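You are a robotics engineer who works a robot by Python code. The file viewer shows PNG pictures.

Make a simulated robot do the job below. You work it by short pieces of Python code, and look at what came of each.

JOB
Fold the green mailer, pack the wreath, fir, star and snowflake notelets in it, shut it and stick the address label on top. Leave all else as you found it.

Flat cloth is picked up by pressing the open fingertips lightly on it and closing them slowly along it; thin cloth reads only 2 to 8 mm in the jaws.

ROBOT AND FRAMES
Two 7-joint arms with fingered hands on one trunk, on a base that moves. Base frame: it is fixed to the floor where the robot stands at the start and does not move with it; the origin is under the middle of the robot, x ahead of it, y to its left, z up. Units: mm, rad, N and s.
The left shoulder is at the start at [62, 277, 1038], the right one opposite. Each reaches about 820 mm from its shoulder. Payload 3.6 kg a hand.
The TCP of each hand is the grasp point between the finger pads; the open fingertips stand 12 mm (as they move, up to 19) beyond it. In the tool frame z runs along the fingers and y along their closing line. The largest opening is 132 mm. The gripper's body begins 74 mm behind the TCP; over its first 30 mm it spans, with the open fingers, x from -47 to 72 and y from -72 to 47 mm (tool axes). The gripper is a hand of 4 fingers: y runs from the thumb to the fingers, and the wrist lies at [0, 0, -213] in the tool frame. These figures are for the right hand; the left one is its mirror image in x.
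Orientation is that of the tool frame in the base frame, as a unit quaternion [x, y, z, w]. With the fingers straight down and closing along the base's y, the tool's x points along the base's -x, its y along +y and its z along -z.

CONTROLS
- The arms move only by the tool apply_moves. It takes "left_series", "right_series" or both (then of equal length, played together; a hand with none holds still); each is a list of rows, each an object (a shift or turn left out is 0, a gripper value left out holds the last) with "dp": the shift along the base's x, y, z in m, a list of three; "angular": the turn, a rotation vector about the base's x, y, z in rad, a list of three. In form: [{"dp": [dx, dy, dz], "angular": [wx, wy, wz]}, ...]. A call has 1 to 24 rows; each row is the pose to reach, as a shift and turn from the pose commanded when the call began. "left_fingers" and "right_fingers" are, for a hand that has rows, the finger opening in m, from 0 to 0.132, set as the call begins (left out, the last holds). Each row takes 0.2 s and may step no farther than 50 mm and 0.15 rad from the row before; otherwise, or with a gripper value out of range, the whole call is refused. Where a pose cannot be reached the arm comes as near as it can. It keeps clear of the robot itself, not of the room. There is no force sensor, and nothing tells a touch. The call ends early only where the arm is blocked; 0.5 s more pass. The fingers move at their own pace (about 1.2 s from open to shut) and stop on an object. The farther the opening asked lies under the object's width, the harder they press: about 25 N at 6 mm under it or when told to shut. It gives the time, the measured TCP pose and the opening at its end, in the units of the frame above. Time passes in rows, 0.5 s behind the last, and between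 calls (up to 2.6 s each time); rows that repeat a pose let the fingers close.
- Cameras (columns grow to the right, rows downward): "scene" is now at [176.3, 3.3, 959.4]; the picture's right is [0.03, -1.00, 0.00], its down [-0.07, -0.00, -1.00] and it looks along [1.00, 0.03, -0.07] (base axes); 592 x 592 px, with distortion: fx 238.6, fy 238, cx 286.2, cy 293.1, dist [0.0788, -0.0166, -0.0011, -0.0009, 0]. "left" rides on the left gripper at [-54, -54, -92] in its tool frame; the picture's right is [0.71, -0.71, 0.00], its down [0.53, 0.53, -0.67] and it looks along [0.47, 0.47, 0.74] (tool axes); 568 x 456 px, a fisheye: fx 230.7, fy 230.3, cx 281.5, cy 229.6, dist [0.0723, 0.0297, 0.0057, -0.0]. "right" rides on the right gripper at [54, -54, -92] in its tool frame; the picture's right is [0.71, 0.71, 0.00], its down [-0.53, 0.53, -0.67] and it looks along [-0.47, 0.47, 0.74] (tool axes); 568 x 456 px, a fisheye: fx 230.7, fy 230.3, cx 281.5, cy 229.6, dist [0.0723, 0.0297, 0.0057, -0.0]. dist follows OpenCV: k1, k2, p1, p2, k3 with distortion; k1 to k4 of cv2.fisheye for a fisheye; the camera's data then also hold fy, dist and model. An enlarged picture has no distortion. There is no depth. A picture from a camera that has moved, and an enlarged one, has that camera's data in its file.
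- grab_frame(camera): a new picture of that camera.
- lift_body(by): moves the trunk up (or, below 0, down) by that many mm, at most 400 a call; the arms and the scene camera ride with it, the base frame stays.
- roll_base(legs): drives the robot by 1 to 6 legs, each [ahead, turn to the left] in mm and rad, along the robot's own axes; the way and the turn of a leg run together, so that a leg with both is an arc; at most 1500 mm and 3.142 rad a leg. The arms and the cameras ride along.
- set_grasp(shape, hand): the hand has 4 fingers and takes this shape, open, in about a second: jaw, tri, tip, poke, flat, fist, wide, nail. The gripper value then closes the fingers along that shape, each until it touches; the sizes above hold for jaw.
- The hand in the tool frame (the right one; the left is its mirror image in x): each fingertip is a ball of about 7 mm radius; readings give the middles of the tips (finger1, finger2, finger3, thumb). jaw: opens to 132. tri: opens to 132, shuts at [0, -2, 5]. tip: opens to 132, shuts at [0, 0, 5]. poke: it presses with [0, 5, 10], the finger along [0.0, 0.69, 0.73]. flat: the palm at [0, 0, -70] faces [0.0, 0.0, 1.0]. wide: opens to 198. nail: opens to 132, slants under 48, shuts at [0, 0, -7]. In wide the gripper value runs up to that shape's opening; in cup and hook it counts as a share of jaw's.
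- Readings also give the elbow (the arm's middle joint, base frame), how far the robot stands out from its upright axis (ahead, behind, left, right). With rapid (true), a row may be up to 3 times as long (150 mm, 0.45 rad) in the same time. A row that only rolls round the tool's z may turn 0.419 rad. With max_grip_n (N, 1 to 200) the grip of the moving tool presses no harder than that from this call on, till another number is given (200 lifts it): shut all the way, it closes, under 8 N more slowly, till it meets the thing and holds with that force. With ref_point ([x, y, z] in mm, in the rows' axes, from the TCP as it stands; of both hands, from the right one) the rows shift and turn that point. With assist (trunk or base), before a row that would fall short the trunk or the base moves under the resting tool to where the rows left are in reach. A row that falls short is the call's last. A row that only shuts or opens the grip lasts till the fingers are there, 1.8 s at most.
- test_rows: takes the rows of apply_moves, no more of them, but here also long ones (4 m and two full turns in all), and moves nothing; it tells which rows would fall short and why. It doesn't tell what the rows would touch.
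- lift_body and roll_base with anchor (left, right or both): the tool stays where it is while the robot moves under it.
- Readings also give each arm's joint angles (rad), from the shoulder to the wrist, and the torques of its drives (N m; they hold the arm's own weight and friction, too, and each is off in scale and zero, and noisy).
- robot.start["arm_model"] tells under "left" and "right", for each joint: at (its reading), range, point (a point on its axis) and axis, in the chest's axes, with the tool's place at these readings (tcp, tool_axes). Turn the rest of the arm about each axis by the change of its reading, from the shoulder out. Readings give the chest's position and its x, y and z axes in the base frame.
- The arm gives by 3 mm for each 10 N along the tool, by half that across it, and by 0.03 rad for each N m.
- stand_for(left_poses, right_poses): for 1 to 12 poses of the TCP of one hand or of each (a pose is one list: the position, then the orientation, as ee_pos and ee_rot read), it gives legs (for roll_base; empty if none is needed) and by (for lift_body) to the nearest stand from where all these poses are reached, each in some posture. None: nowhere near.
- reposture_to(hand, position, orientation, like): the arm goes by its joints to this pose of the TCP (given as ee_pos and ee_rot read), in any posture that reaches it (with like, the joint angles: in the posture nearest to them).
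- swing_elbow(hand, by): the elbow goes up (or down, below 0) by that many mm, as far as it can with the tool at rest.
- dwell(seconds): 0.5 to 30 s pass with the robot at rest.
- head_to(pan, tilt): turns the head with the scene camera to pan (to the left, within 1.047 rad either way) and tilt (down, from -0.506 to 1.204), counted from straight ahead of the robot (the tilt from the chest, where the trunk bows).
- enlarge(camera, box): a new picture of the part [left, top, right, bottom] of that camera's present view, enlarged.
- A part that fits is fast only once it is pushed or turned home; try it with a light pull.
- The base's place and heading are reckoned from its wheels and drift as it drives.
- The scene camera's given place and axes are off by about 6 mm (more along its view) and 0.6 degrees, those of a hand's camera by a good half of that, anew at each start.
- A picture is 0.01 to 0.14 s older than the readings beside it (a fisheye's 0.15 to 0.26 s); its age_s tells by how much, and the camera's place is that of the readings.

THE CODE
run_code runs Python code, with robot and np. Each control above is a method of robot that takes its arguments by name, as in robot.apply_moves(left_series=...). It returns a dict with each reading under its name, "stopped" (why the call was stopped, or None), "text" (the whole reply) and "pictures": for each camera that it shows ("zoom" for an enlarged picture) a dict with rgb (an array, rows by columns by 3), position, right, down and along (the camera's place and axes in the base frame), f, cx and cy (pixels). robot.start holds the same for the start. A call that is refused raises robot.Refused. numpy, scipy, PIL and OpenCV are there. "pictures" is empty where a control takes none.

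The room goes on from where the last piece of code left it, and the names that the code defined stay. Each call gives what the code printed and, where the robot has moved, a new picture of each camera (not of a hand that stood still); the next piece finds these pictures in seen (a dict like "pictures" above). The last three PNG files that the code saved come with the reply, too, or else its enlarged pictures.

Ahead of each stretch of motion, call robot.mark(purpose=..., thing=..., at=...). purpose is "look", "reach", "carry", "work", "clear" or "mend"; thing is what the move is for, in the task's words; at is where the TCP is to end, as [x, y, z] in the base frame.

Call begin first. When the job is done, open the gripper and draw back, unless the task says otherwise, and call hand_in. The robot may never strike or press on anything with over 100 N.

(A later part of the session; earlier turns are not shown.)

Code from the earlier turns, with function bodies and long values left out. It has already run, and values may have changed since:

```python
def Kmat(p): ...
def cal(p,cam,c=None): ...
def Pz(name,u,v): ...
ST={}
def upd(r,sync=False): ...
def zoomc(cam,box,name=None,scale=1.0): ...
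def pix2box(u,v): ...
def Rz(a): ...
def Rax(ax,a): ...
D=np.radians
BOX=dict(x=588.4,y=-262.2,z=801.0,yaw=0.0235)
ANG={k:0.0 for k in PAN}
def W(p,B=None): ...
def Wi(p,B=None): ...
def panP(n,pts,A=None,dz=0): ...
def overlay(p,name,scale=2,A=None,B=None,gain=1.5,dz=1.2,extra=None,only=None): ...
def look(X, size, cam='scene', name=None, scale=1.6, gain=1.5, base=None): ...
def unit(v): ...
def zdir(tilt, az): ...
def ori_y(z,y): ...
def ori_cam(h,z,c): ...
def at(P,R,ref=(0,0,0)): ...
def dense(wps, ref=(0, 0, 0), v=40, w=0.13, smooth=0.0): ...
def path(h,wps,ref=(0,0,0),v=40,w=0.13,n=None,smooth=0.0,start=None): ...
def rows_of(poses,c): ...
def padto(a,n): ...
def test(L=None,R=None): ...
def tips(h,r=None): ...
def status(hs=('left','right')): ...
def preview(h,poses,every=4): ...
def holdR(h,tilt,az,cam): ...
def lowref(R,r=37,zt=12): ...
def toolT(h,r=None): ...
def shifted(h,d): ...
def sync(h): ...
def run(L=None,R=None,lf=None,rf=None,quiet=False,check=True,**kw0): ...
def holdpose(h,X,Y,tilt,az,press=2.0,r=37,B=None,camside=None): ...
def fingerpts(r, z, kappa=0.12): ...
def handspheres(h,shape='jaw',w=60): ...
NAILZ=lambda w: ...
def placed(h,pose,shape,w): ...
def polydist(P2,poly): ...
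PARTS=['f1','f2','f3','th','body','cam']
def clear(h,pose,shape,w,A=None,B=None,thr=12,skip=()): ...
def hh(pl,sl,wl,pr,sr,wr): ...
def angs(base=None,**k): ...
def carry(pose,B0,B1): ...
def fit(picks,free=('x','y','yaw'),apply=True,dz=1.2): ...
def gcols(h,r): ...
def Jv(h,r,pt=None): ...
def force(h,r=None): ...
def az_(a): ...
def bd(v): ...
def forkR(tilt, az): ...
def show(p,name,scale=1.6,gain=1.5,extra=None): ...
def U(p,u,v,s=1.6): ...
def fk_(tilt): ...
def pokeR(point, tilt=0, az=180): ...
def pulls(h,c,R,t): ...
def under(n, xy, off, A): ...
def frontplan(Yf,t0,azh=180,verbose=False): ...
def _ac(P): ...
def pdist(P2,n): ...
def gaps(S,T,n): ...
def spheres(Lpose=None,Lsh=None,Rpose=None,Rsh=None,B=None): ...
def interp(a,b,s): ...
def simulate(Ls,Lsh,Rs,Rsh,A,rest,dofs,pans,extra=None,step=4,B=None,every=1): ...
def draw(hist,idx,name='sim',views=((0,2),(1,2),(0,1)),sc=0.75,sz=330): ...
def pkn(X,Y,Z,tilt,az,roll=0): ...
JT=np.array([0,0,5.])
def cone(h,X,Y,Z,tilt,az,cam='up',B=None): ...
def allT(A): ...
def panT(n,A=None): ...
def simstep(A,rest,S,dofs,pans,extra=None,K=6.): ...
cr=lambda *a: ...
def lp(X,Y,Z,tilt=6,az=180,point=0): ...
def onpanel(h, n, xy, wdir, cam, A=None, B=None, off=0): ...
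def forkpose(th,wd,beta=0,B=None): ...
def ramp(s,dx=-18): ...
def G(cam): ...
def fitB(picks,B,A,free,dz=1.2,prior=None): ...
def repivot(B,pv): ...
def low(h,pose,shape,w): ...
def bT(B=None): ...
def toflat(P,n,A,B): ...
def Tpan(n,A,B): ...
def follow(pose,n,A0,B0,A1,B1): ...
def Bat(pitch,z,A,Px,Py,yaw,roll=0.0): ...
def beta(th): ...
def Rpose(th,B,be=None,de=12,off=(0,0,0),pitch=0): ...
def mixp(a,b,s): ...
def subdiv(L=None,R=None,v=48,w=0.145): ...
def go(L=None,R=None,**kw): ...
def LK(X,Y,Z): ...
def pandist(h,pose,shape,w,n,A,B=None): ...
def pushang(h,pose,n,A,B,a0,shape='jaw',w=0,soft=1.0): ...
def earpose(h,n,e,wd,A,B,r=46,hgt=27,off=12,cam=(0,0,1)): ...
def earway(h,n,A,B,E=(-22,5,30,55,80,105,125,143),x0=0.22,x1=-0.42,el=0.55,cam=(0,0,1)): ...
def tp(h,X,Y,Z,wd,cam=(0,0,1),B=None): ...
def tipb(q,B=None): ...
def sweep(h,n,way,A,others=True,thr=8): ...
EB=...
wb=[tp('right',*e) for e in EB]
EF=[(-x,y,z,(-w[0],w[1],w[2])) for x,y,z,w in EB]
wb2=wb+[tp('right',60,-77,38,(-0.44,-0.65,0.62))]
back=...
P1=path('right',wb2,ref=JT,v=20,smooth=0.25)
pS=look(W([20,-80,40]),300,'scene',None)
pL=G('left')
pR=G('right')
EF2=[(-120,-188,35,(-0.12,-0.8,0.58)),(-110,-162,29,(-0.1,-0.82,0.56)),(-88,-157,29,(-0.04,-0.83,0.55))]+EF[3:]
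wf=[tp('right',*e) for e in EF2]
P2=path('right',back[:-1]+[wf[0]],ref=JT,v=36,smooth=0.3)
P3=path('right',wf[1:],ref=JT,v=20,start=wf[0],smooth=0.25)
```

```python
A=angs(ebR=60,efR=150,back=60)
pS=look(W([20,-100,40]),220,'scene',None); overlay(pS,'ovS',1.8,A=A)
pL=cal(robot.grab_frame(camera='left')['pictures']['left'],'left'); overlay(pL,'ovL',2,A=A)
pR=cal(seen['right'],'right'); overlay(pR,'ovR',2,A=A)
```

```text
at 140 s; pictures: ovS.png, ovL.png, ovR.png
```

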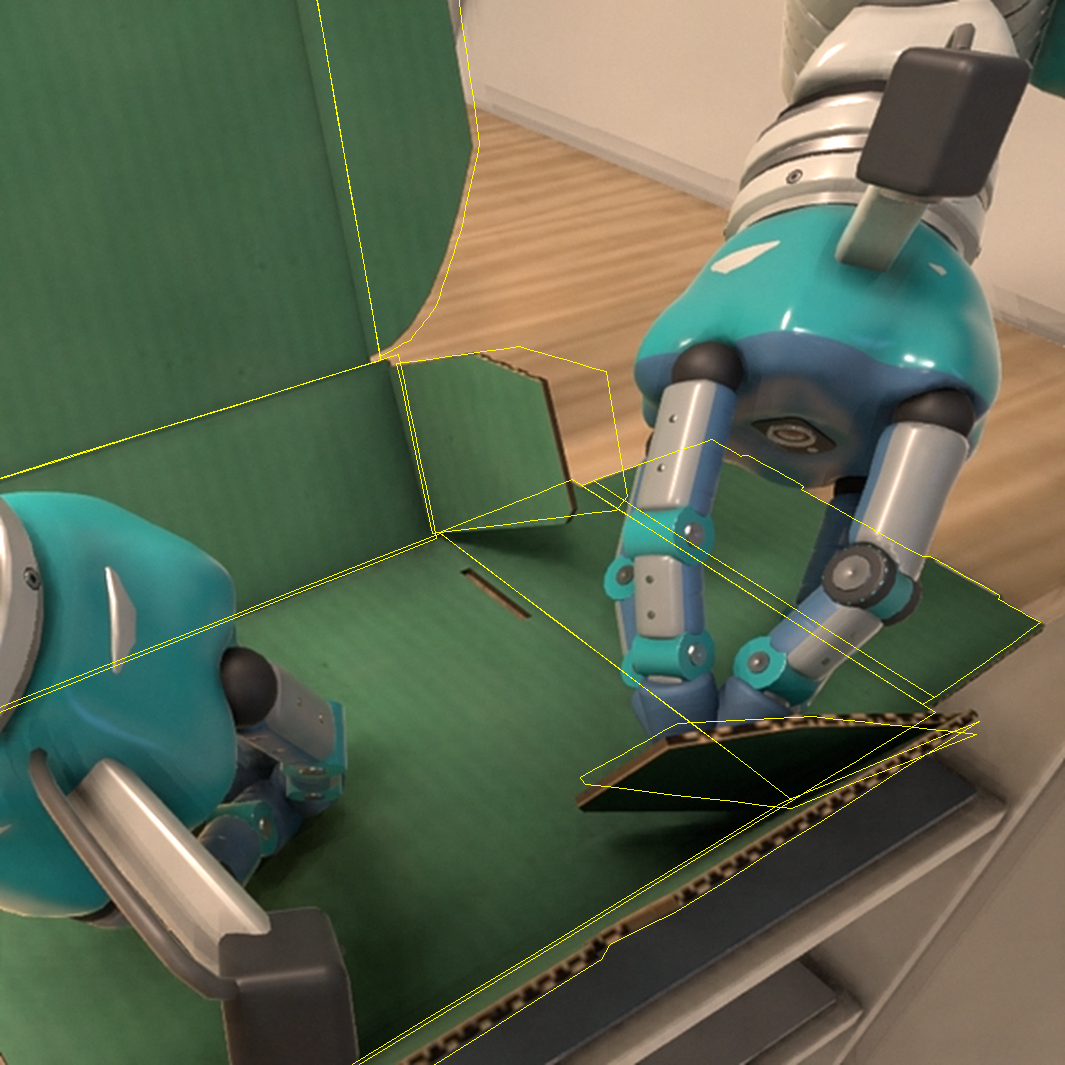

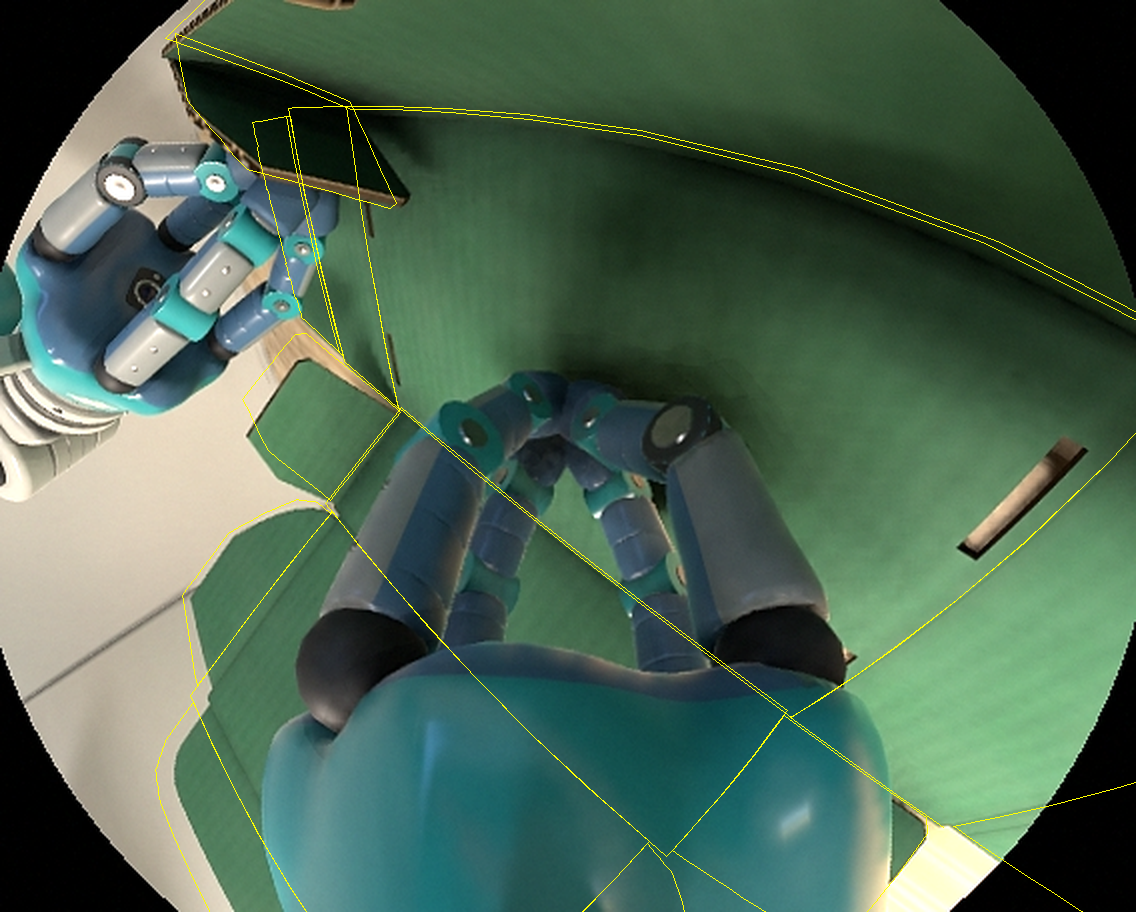

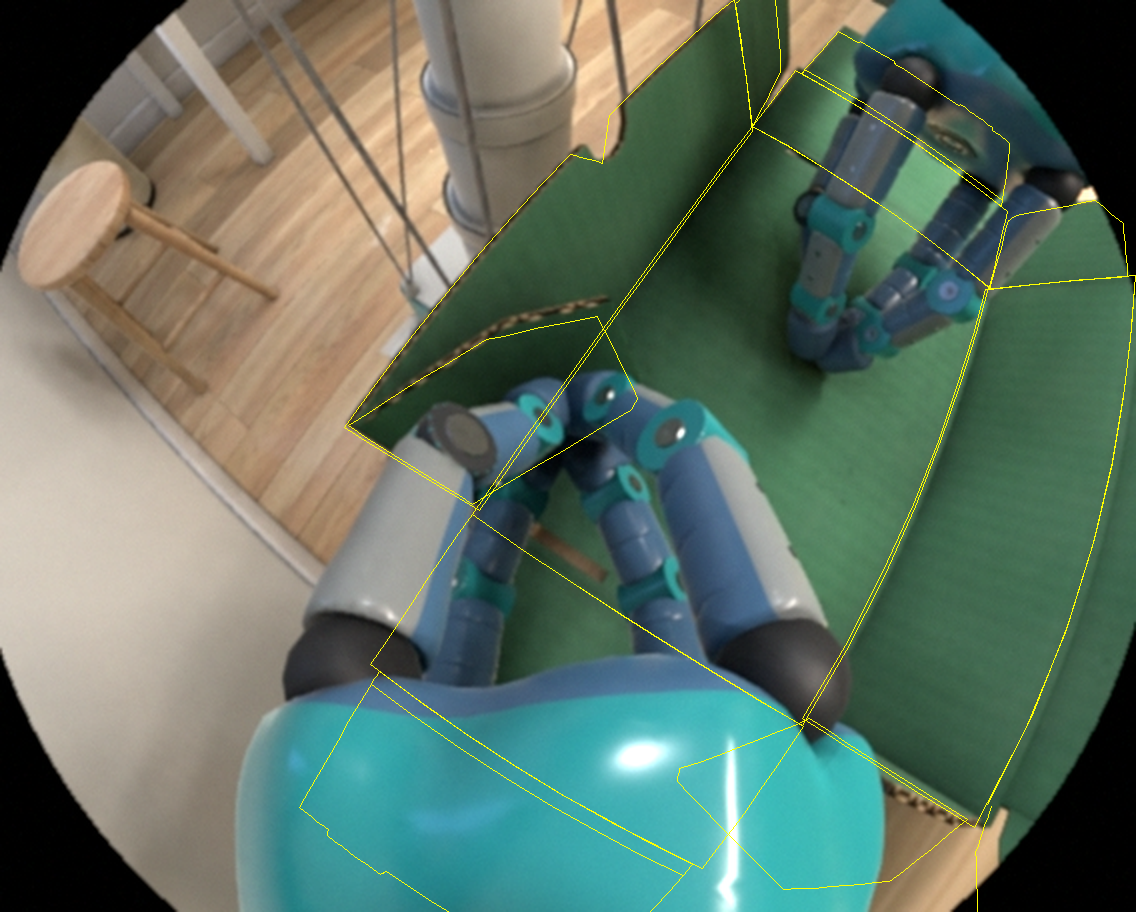

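```python
pk=[(pS,480,354,1.8,'ebR',(131.5,-152),0),(pS,543,378,1.8,'ebR',(118.4,-177),0),(pS,573,512,1.8,'ebR',(78,-177),0),(pS,372,360,1.8,'back',(137.4,-102.8)),(pS,976,717,1.8,'front',(-135.7,-110.5),0),(pS,668,741,1.8,'efR',(-118.4,-177),0),
    (pL,248,435,2,'ebR',(118.4,-177),0),(pL,165,52,2,'front',(-135.7,-110.5),0),(pR,347,428,2,'front',(-135.7,-110.5),0),(pR,980,826,2,'back',(137.4,-110.5),0)]
B2,A2=fitB(pk,dict(BOX),A,('back','front','ebR','efR'))
ANG.update(back=A2['back'],front=A2['front'],ebR=A2['ebR'],efR=80.0)
def tabled(h,pose,shape,w,edge):
    S=placed(h,pose,shape,w); Pb=Wi(S[:,:3]); dx=edge-Pb[:,0]; dz=np.maximum(Pb[:,2]+1.3,-1.3-25-Pb[:,2])
    d=np.where((dx>0)&(dz>0),np.hypot(dx,dz),np.maximum(dx,dz))-S[:,3]; i=d.argmin(); return round(float(d[i]),1),PARTS[int(S[i,4])]
def flapang(h,pose,s,a0,w=0,rel=0):
    a=a0
    while a<179 and min(pandist(h,pose,'jaw',w,n+s,angs(**{'out'+s:a,'sp'+s:rel/2,'in'+s:rel/2}))[0] for n in ('out','in'))<-1: a+=1
    return a
RET=[(-44,-96,43,(0.38,-0.70,0.61)),(-36,-128,47,(0.27,-0.76,0.59)),(-40,-168,50,(0.1,-0.84,0.53)),(-66,-205,42,(-0.2,-0.9,0.38)),(-92,-226,22,(-0.5,-0.85,0.1)),(-96,-230,-4,(-0.68,-0.72,-0.14)),(-86,-226,-15,(-0.72,-0.66,-0.2))]
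LIFT=[(-67,-218,-17,(-0.72,-0.66,-0.2)),(-67,-217,8,(-0.72,-0.66,-0.18)),(-65,-213,34,(-0.66,-0.74,-0.08)),(-50,-203,60,(-0.5,-0.86,0.05)),(-30,-180,87,(-0.35,-0.92,0.15)),(-15,-150,107,(-0.25,-0.92,0.3)),(-8,-124,114,(-0.18,-0.87,0.45))]
Pr=path('right',[tp('right',*e) for e in RET],ref=JT,v=30,smooth=0.3)
for q in Pr[2:]: print(tipb(q).round(),tabled('right',q,'jaw',0,-53),clear('right',q,'jaw',0,thr=8))
a=0
for e in LIFT:
    q=tp('right',*e); a=flapang('right',q,'R',a); AA=angs(outR=a); print(e[:3],a,pandist('right',q,'jaw',0,'inR',AA),tabled('right',q,'jaw',0,-53),{k:v for k,v in clear('right',q,'jaw',0,A=AA,thr=8).items() if k[:2] not in('in','ou','sp')})
preview('right',Pr+path('right',[tp('right',*e) for e in LIFT],ref=JT,v=25,start=Pr[-1]),3)
```

```text
{'back': 55.9, 'front': 66.2, 'ebR': 88.8, 'efR': 156.1} res mm [1.7 0.7 0.4 0.5 1.3 1.  0.8 1.3 0.8 1.2]
[ -38. -147.   48.] (38.4, 'f3') {}
[ -41. -167.   50.] (39.4, 'f3') {}
[ -48. -180.   47.] (36.1, 'f2') {}
[ -57. -192.   45.] (31.0, 'f2') {}
[ -65. -204.   42.] (25.6, 'f2') {}
[ -73. -211.   37.] (18.3, 'f2') {}
[ -80. -217.   31.] (17.1, 'f2') {}
[ -88. -223.   25.] (23.2, 'f2') {}
[ -93. -227.   18.] (29.3, 'f2') {}
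[ -94. -228.    8.] (30.2, 'f2') {}
[ -95. -229.   -2.] (30.8, 'f2') {}
[ -86. -226.  -15.] (21.7, 'f2') {}
(-67, -218, -17) 0 (np.float64(-0.7433372716366045), 'f1', array([ -70.2, -239.5,   -6.5])) (2.7, 'f2') {}
(-67, -217, 8) 12 (np.float64(0.12176762706569266), 'f1', array([ -70. , -239.5,   -7.6])) (3.7, 'f2') {}
(-65, -213, 34) 26 (np.float64(-0.5663788387452071), 'th', array([ -69. , -217.3,   -7.5])) (9.2, 'f2') {}
(-50, -203, 60) 42 (np.float64(0.004496107442087505), 'th', array([ -68.7, -233.4,   -8.3])) (29.3, 'f2') {}
(-30, -180, 87) 59 (np.float64(-0.5043260520336281), 'th', array([ -34.4, -225. ,   -8. ])) (60.3, 'f2') {}
(-15, -150, 107) 77 (np.float64(-0.24188307141428056), 'th', array([ -19.4, -229.6,   -8.3])) (86.7, 'f2') {}
(-8, -124, 114) 90 (np.float64(-0.6930361392268625), 'th', array([ -12.4, -231.4,   -7.8])) (100.9, 'f2') {}
0 tcp [ 402. -295.  847.] q [0.32, 1.11, -0.6, 1.71, 2.02, -1.49, 0.6] elbow [ 226. -548. 1045.] wrist [ 487. -442.  976.] err 0.0 0.0
3 tcp [ 407. -362.  853.] q [0.07, 1.23, -0.41, 1.62, 2.23, -1.36, 0.53] elbow [ 168. -572. 1067.] wrist [ 437. -540.  966.] err 0.0 0.0
6 tcp [ 382. -400.  845.] q [-0.26, 1.21, -0.22, 1.58, 2.47, -1.24, 0.4] elbow [  98. -572. 1066.] wrist [ 351. -594.  927.] err 0.0 0.0
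9 tcp [ 359. -420.  827.] q [-0.42, 1.01, -0.11, 1.45, 2.66, -1.29, 0.22] elbow [  46. -543. 1026.] wrist [ 271. -611.  858.] err 0.0 0.0
12 tcp [ 351. -427.  798.] q [-0.42, 0.76, -0.07, 1.24, 2.79, -1.41, 0.05] elbow [  29. -491.  969.] wrist [ 217. -590.  773.] err 0.0 0.0
15 tcp [ 379. -413.  809.] q [-0.41, 0.7, -0.05, 1.31, 2.83, -1.31, 0.05] elbow [  27. -478.  957.] wrist [ 232. -562.  771.] err 0.0 0.0
18 tcp [ 395. -399.  860.] q [-0.39, 0.99, -0.1, 1.54, 2.73, -1.2, 0.27] elbow [  52. -539. 1018.] wrist [ 295. -587.  868.] err 0.0 0.0
21 tcp [ 425. -354.  903.] q [-0.22, 1.21, -0.2, 1.73, 2.6, -1.1, 0.51] elbow [ 108. -573. 1067.] wrist [ 374. -554.  956.] err 0.0 0.0
23 tcp [ 436. -318.  917.] q [-0.06, 1.36, -0.33, 1.91, 2.43, -0.95, 0.74] elbow [ 145. -586. 1107.] wrist [ 407. -505. 1013.] err 0.0 0.0
at 140 s; pictures: none, as the robot has not moved
```

```python
RET=[(-44,-96,43,(0.36,-0.68,0.63)),(-36,-128,48,(0.2,-0.68,0.7)),(-42,-166,52,(-0.1,-0.66,0.74)),(-66,-200,44,(-0.5,-0.6,0.6)),(-90,-218,22,(-0.78,-0.55,0.28)),(-96,-222,-4,(-0.85,-0.52,-0.05)),(-88,-220,-16,(-0.84,-0.5,-0.18))]
LIFT=[(-67,-216,-17,(-0.84,-0.5,-0.2)),(-67,-215,8,(-0.84,-0.5,-0.18)),(-64,-211,34,(-0.8,-0.58,-0.08)),(-50,-201,60,(-0.68,-0.72,0.03)),(-30,-179,87,(-0.52,-0.83,0.15)),(-15,-150,107,(-0.36,-0.88,0.3)),(-8,-124,114,(-0.24,-0.86,0.45))]
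Pr=path('right',[tp('right',*e) for e in RET],ref=JT,v=30,smooth=0.3)
for q in Pr[2:]: print(tipb(q).round(),tabled('right',q,'jaw',0,-53),clear('right',q,'jaw',0,thr=8))
a=0
for e in LIFT:
    q=tp('right',*e); a=flapang('right',q,'R',a); AA=angs(outR=a); print(e[:3],a,pandist('right',q,'jaw',0,'inR',AA),tabled('right',q,'jaw',0,-53),{k:v for k,v in clear('right',q,'jaw',0,A=AA,thr=8).items() if k[:2] not in('in','ou','sp')})
Pl=path('right',[tp('right',*e) for e in LIFT],ref=JT,v=25,start=Pr[-1])
preview('right',Pr+Pl,3); test(R=Pr+Pl)
robot.mark(purpose='reach',thing='right side flap of the green mailer',at=[float(x) for x in tp('right',*LIFT[0])[0].round()])
r=go(R=Pr)
pR=G('right'); overlay(pR,'ovR',2,extra=np.r_[tips('right'),W([[-53,Y,-1.3] for Y in range(-330,-150,20)])])
pS=look(W([-20,-140,20]),240,'scene',None); overlay(pS,'ovS',1.8)
```

```text
[ -37. -132.   48.] (39.0, 'f2') {'efR:f1': -2.0, 'efR:f2': 5.2, 'efR:th': 2.1}
[ -38. -143.   50.] (40.2, 'f2') {}
[ -40. -154.   51.] (41.4, 'f2') {}
[ -42. -165.   52.] (42.4, 'f2') {}
[ -47. -173.   50.] (41.1, 'f3') {}
[ -52. -180.   49.] (39.3, 'f2') {}
[ -57. -188.   47.] (37.4, 'f2') {}
[ -63. -195.   45.] (36.0, 'f2') {}
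[ -68. -202.   42.] (34.2, 'f2') {}
[ -75. -207.   36.] (31.3, 'f2') {}
[ -82. -212.   30.] (30.6, 'f2') {}
[ -88. -217.   23.] (31.8, 'f2') {}
[ -92. -219.   15.] (31.1, 'f2') {}
[ -94. -221.    5.] (31.3, 'f2') {}
[ -95. -222.   -5.] (31.6, 'f2') {}
[ -88. -220.  -16.] (24.5, 'f2') {}
(-67, -216, -17) 0 (np.float64(1.5643404284559883), 'f1', array([ -70.8, -230.1,   -8.7])) (3.4, 'f2') {}
(-67, -215, 8) 12 (np.float64(0.10953757715566836), 'th', array([ -70.3, -211.7,   -7.8])) (4.4, 'f2') {}
(-64, -211, 34) 27 (np.float64(-0.4408373887459869), 'th', array([ -70.7, -215.6,   -6.9])) (15.9, 'f2') {}
(-50, -201, 60) 44 (np.float64(0.30865446264967455), 'th', array([ -69.6, -228.4,   -8.3])) (28.8, 'f2') {}
(-30, -179, 87) 60 (np.float64(-0.3562603338455663), 'th', array([ -48.1, -236.5,   -8.4])) (60.3, 'f2') {}
(-15, -150, 107) 77 (np.float64(-0.749198521095406), 'th', array([ -19. , -229.4,   -7.8])) (86.7, 'f2') {}
(-8, -124, 114) 90 (np.float64(-0.9762191986431932), 'th', array([ -12.2, -231.4,   -7.5])) (100.8, 'f2') {}
0 tcp [ 401. -293.  847.] q [0.32, 1.12, -0.6, 1.75, 1.99, -1.46, 0.64] elbow [ 225. -550. 1048.] wrist [ 483. -435.  983.] err 0.0 0.0
3 tcp [ 408. -337.  854.] q [0.1, 1.31, -0.45, 1.87, 2.01, -1.19, 0.81] elbow [ 173. -579. 1092.] wrist [ 432. -483. 1007.] err 0.0 0.0
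6 tcp [ 399. -367.  855.] q [-0.23, 1.44, -0.27, 1.98, 2.09, -0.84, 0.92] elbow [ 119. -592. 1133.] wrist [ 368. -512. 1008.] err 0.0 0.0
9 tcp [ 383. -390.  849.] q [-0.61, 1.38, -0.05, 2.03, 2.24, -0.57, 0.86] elbow [  54. -584. 1136.] wrist [ 294. -529.  983.] err 0.0 0.0
12 tcp [ 364. -408.  833.] q [-0.75, 0.96, 0.1, 1.93, 2.37, -0.65, 0.58] elbow [ -33. -525. 1056.] wrist [ 221. -541.  918.] err 0.0 0.0
15 tcp [ 351. -417.  806.] q [-0.66, 0.58, 0.17, 1.64, 2.54, -0.99, 0.25] elbow [ -47. -444.  973.] wrist [ 179. -541.  821.] err 0.0 0.0
18 tcp [ 378. -411.  786.] q [-0.45, 0.43, 0.17, 1.32, 2.64, -1.26, 0.08] elbow [   7. -411.  921.] wrist [ 204. -526.  744.] err 0.0 0.0
21 tcp [ 389. -400.  850.] q [-0.54, 0.67, 0.14, 1.66, 2.57, -1.06, 0.34] elbow [ -11. -472.  971.] wrist [ 238. -551.  846.] err 0.0 0.0
24 tcp [ 418. -367.  893.] q [-0.41, 0.98, 0.04, 1.79, 2.47, -1.03, 0.6] elbow [  48. -540. 1021.] wrist [ 323. -553.  933.] err 0.0 0.0
27 tcp [ 435. -318.  917.] q [-0.16, 1.25, -0.16, 1.94, 2.28, -0.97, 0.88] elbow [ 121. -578. 1078.] wrist [ 393. -503. 1013.] err 0.0 0.0
28 rows: every row is in reach
18 rows: every row is in reach
right pos [355.9, -416.4, 782.1] err [-1.3 -0.5 -2. ] rot err [-0.001, 0.0, -0.003] w 0.0 elbow [-4.0, -394.3, 920.2] 
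   q [-0.478, 0.36, 0.29, 1.321, 2.524, -1.333, 0.143] tau [-1.2, 6.26, 4.16, 1.33, 0.72, -0.31, -0.1] 
   tips tool [[5.6, 0.6, 6.2], [-0.3, 5.3, 5.5], [-6.0, 0.7, 7.5], [-0.5, -5.8, 5.6]] 
   tips box [[-86.6, -223.9, -14.3], [-86.4, -222.9, -21.8], [-88.3, -215.5, -22.2], [-91.6, -216.7, -14.2]]
t 147.1 chest [108.8, -0.3, 1183.5] stopped None
at 150 s; pictures: scene, right, ovR.png, ovS.png
```

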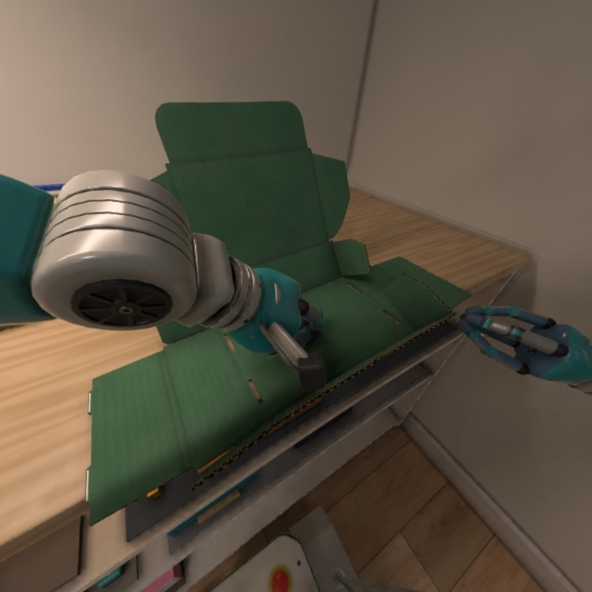

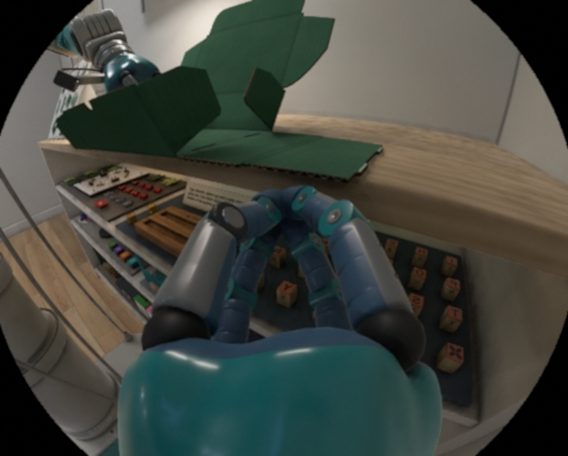

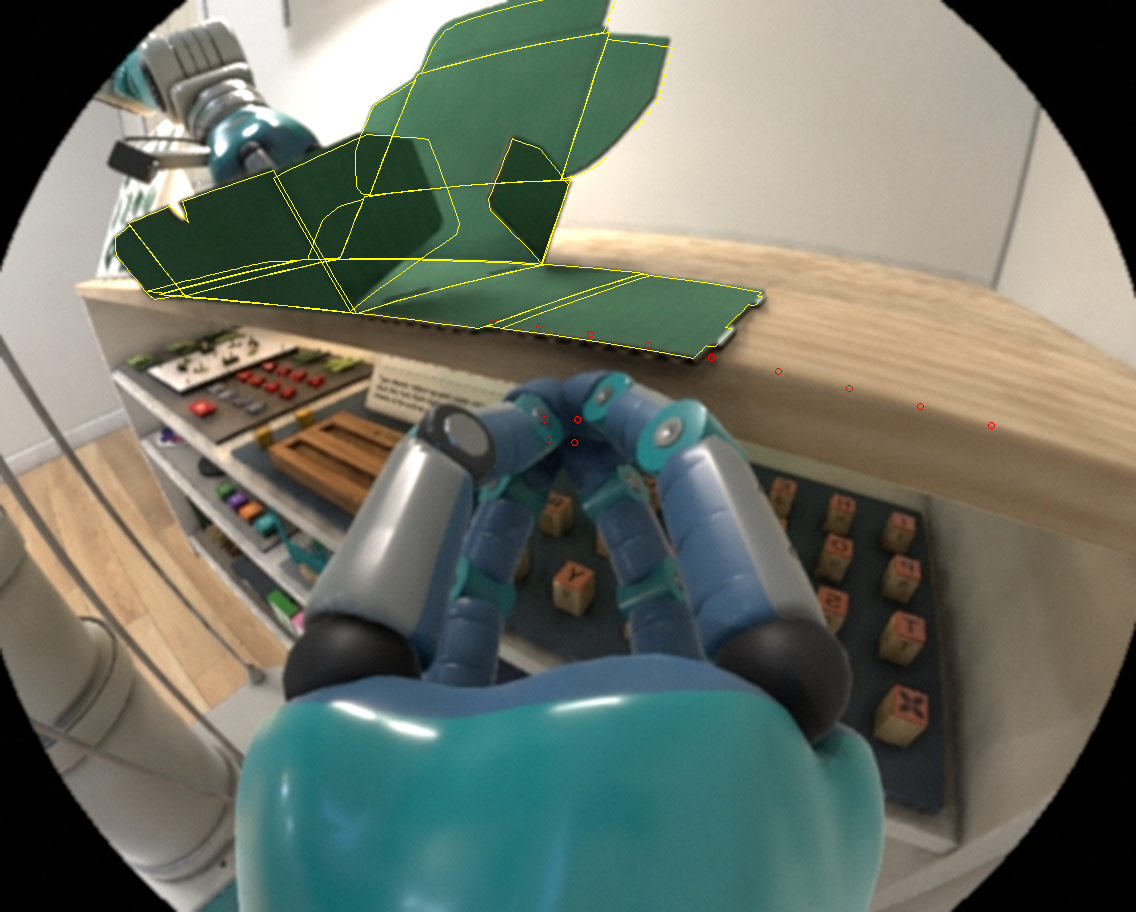

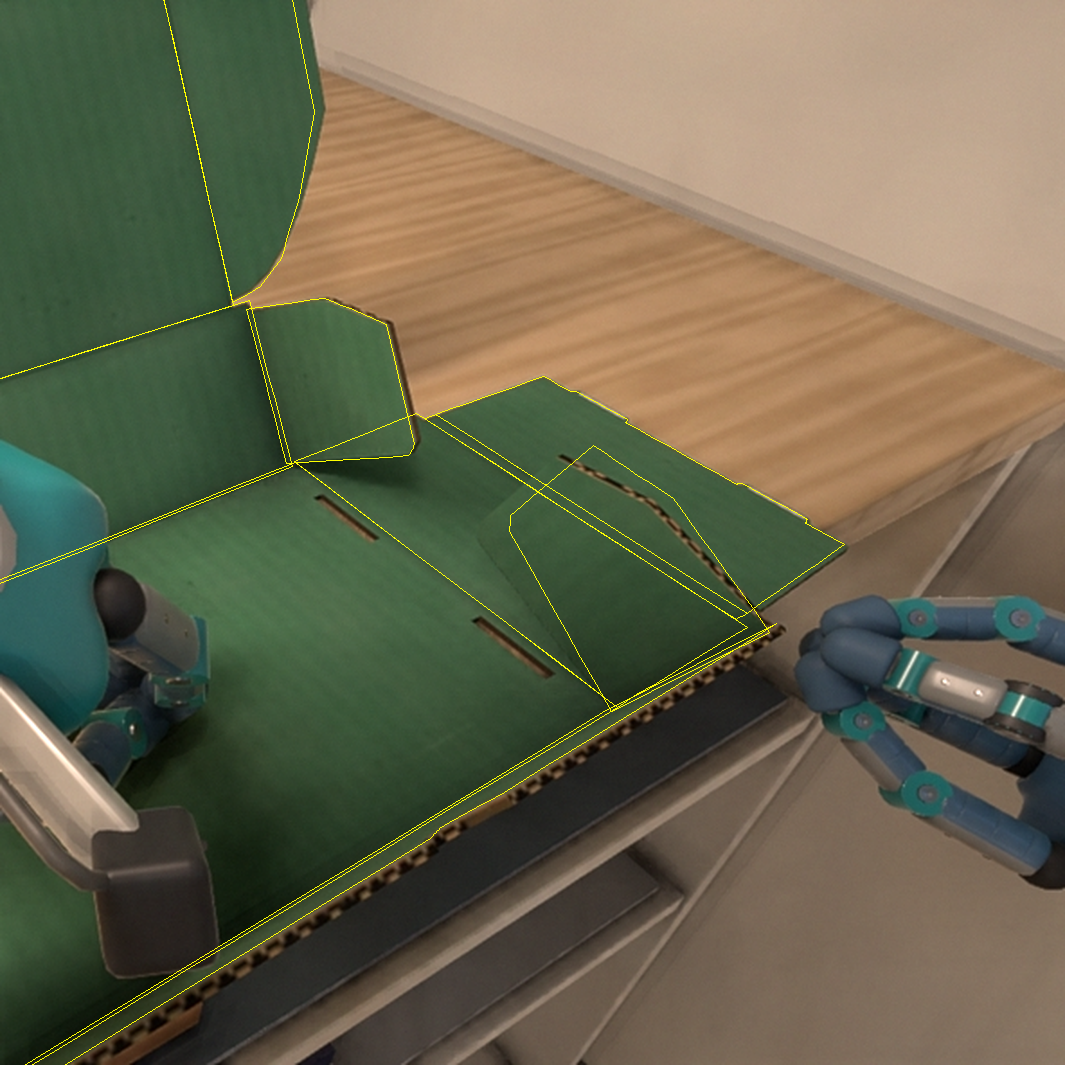

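```python
ANG.update(efR=88.0,ebR=88.0)
LIFT[0]=(-66,-216,-16,(-0.84,-0.5,-0.2)); LIFT[1]=(-66,-215,8,(-0.84,-0.5,-0.18))
w0=[tp('right',*e) for e in LIFT]
Pl=[mixp(ST['cmd_right'],w0[0],0.6),w0[0]]+path('right',[(w0[1][0],w0[1][1],12),(w0[2][0],w0[2][1],18)]+w0[3:],ref=JT,v=25,start=w0[0])
robot.mark(purpose='work',thing='right side wall of the green mailer',at=[float(x) for x in w0[-1][0].round()])
r=go(R=Pl)
A=angs(outR=90)
pR=G('right'); overlay(pR,'ovR',2,A=A)
pS=look(W([0,-110,60]),260,'scene',None); overlay(pS,'ovS',1.8,A=A)
pL=G('left'); overlay(pL,'ovL',2,A=A)
```

```text
13 rows: every row is in reach
right pos [434.4, -318.0, 917.4] err [-0.9 -0.4  0.1] rot err [0.005, 0.0, -0.003] w 0.0 elbow [112.3, -563.3, 1044.8] 
   q [-0.197, 1.117, -0.028, 1.948, 2.145, -1.084, 0.983] tau [4.65, 10.34, 6.16, 0.61, 0.83, 0.11, -0.12] 
   tips tool [[5.6, 0.6, 6.2], [-0.3, 5.3, 5.5], [-5.1, -0.5, 5.5], [-0.5, -5.8, 5.6]] 
   tips box [[-4.0, -123.0, 116.8], [-5.9, -126.6, 110.4], [-13.0, -124.2, 111.0], [-12.6, -121.0, 117.3]]
t 154.3 chest [109.0, -0.4, 1183.0] stopped None
at 154 s; pictures: scene, right, ovR.png, ovS.png, ovL.png
```

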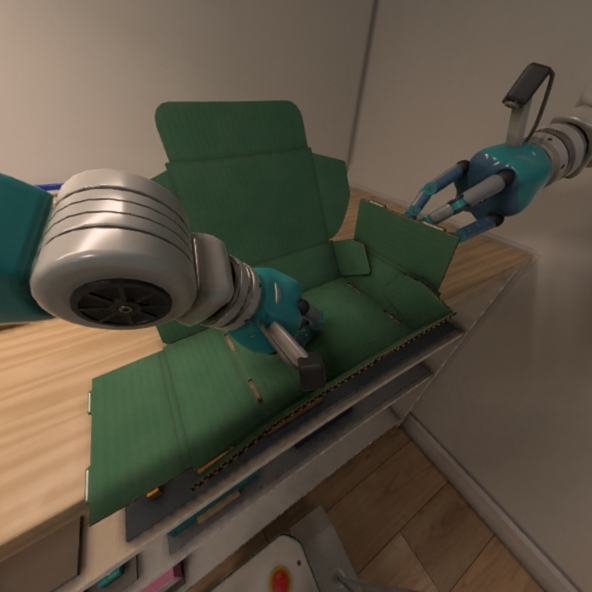

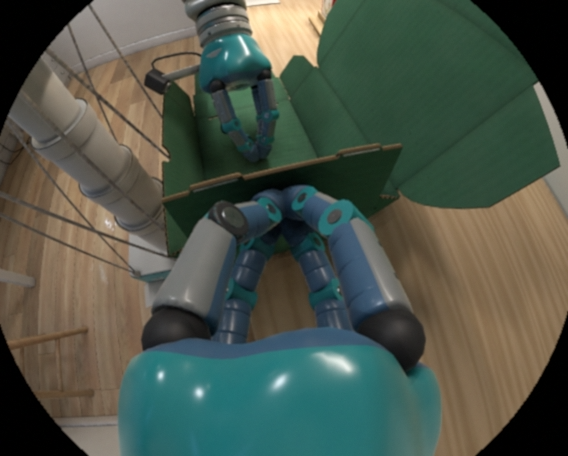

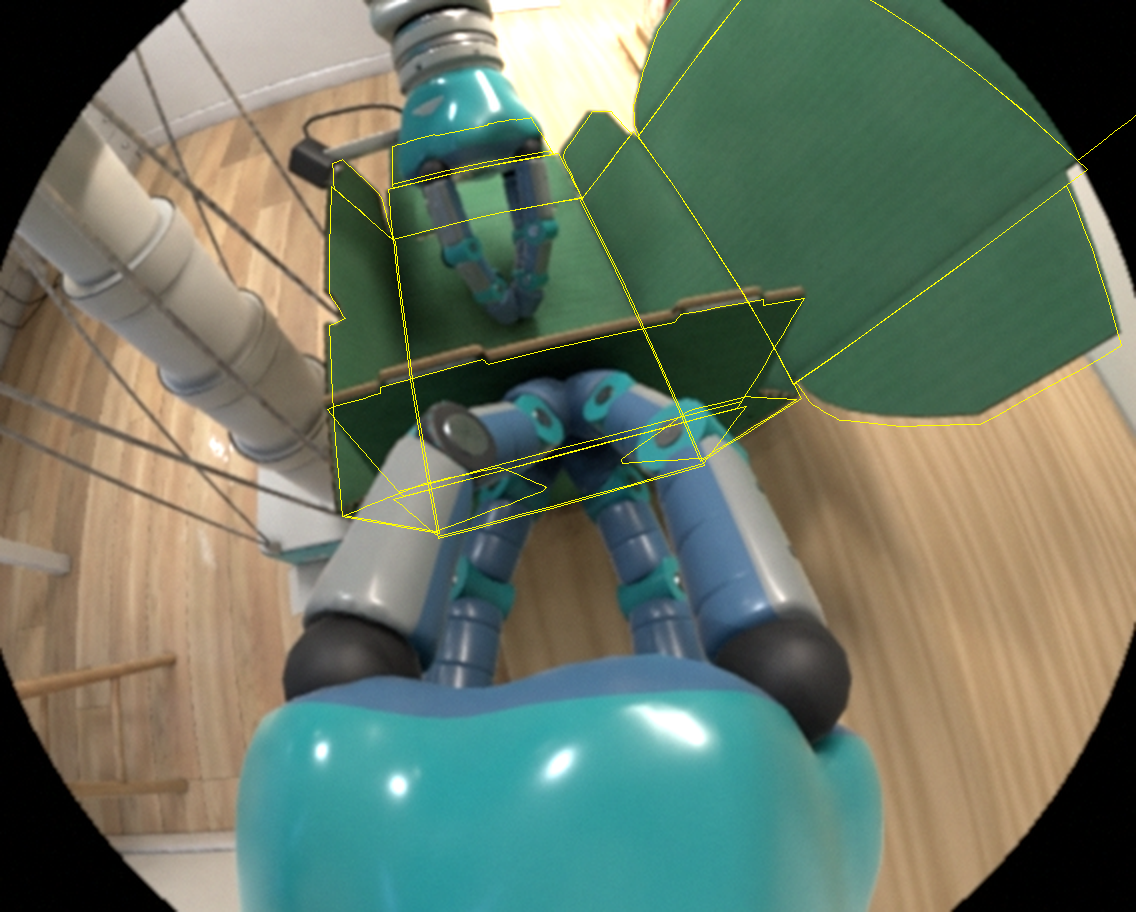

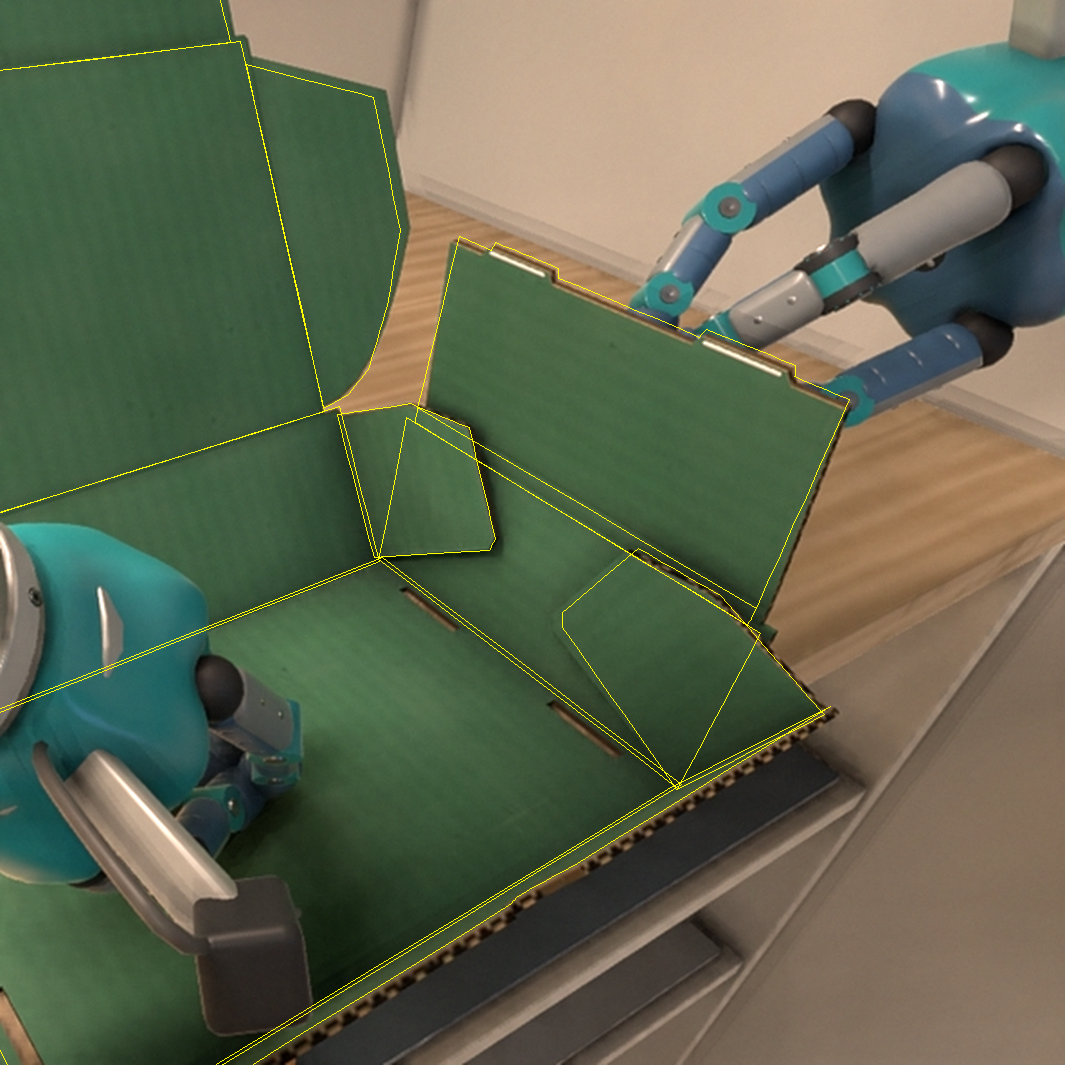

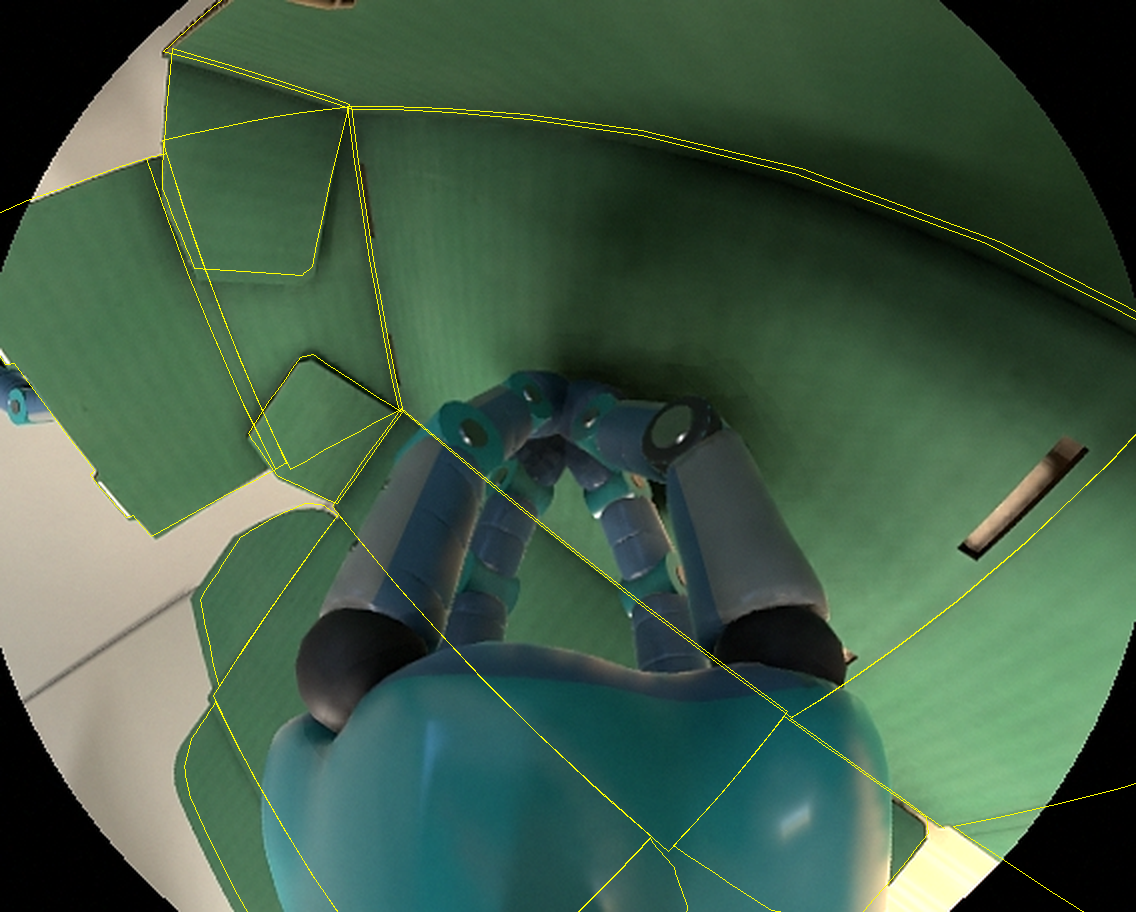

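```python
pk=[(pS,456,243,1.8,'inR',(65,-247.7)),(pS,846,403,1.8,'inR',(-65,-247.7)),(pS,773,636,1.8,'outR',(-72,-179),0),(pS,428,404,1.8,'inR',(68,-186)),
    (pL,154,537,2,'inR',(65,-247.7)),(pL,153,157,2,'inR',(-68,-185)),(pR,325,395,2,'inR',(-65,-247.7),0),(pR,803,291,2,'inR',(65,-247.7),0)]
B2,A2=fitB(pk,dict(BOX),angs(outR=85,spR=5,inR=5),('outR','spR','inR'),prior={'spR':0.05,'inR':0.05})
print(pandist('right',toolT('right'),'jaw',0,'inR',A2))
def curlpose(h,s_,out,rel,s,el,X=-4,off=11.5,xw=-0.15):
    sy=1 if s_=='L' else -1; A=angs(**{'out'+s_:out,'sp'+s_:rel/2,'in'+s_:rel/2}); P=under('in'+s_,(X,sy*(185+s)),off,A)
    e=D(el); return tp(h,P[0],P[1],P[2],(xw,sy*np.cos(e),np.sin(e)),cam=(0,-sy*np.sin(e),np.cos(e))),A
for out,rel,s,el in ((88,15,50,33),(90,30,52,42),(90,45,52,52),(90,60,50,62),(90,75,48,72),(90,90,46,82)):
    q,A=curlpose('right','R',out,rel,s,el); print(rel,tipb(q).round(),pandist('right',q,'jaw',0,'inR',A),hh(ST['cmd_left'],'jaw',0,q,'jaw',0),{k:v for k,v in clear('left',toolT('left'),'jaw',0,A=A,thr=25).items() if k[:2]=='in'})
```

```text
{'outR': 87.2, 'spR': -1.8, 'inR': 10.8} res mm [1.5 1.  2.3 0.9 1.2 2.  2.2 1.2]
(np.float64(0.7121860330522674), 'th', array([ -13.1, -231. ,   -9.2]))
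15 [  -4. -115.  123.] (np.float64(0.6171194395721977), 'th', array([  -8.9, -239.4,   -9.1])) (137.4, 'f1', 'th') {}
30 [ -4. -95. 123.] (np.float64(1.2526869291487566), 'th', array([  -8.9, -241.7,   -9.8])) (120.5, 'f1', 'th') {}
45 [ -4. -82. 116.] (np.float64(1.6680027163658229), 'th', array([  -8.9, -241.8,  -10.2])) (105.4, 'f1', 'th') {}
60 [ -4. -72. 106.] (np.float64(2.0934558071931786), 'th', array([  -8.9, -239.9,  -10.6])) (90.9, 'f1', 'th') {}
75 [ -4. -66.  94.] (np.float64(2.0077087128824083), 'f3', array([  -8.9, -228.1,  -10.5])) (78.4, 'f1', 'th') {}
90 [ -4. -63.  82.] (np.float64(1.5840261635305823), 'f3', array([  -8.9, -226.2,  -10.1])) (68.6, 'f1', 'th') {}
at 154 s; pictures: none, as the robot has not moved
```

```python
wps=[curlpose('right','R',o,rel,s,el,off=10.5)[0] for o,rel,s,el in ((88,15,50,33),(90,30,52,42),(90,45,52,52),(90,60,50,62))]
robot.mark(purpose='work',thing='right inner wall of the green mailer',at=[float(x) for x in wps[-1][0].round()])
r=go(R=path('right',wps,ref=JT,v=16))
A=angs(outR=92,spR=28,inR=28)
pR=G('right'); overlay(pR,'ovR',2,A=A)
pS=look(W([0,-100,60]),220,'scene',None); overlay(pS,'ovS',1.8,A=A)
pL=G('left'); overlay(pL,'ovL',2,A=A)
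```

```text
6 rows: every row is in reach
right pos [435.6, -264.3, 911.8] err [-1.4 -0.9  1.1] rot err [-0.007, -0.004, -0.007] w 0.0 elbow [209.9, -574.8, 1093.4] 
   q [0.269, 1.279, -0.436, 2.306, 1.447, -1.154, 1.642] tau [6.36, 9.06, 5.37, 0.03, 0.45, 0.21, -0.1] 
   tips tool [[6.5, 0.7, 5.6], [0.1, 6.2, 5.2], [-6.6, 0.1, 6.9], [-0.5, -5.8, 5.6]] 
   tips box [[-0.3, -69.3, 108.5], [-1.0, -76.9, 104.8], [-9.7, -75.8, 101.9], [-9.7, -68.9, 107.0]]
t 156.0 chest [109.1, -0.3, 1183.0] stopped None
at 156 s; pictures: scene, right, ovR.png, ovS.png, ovL.png
```

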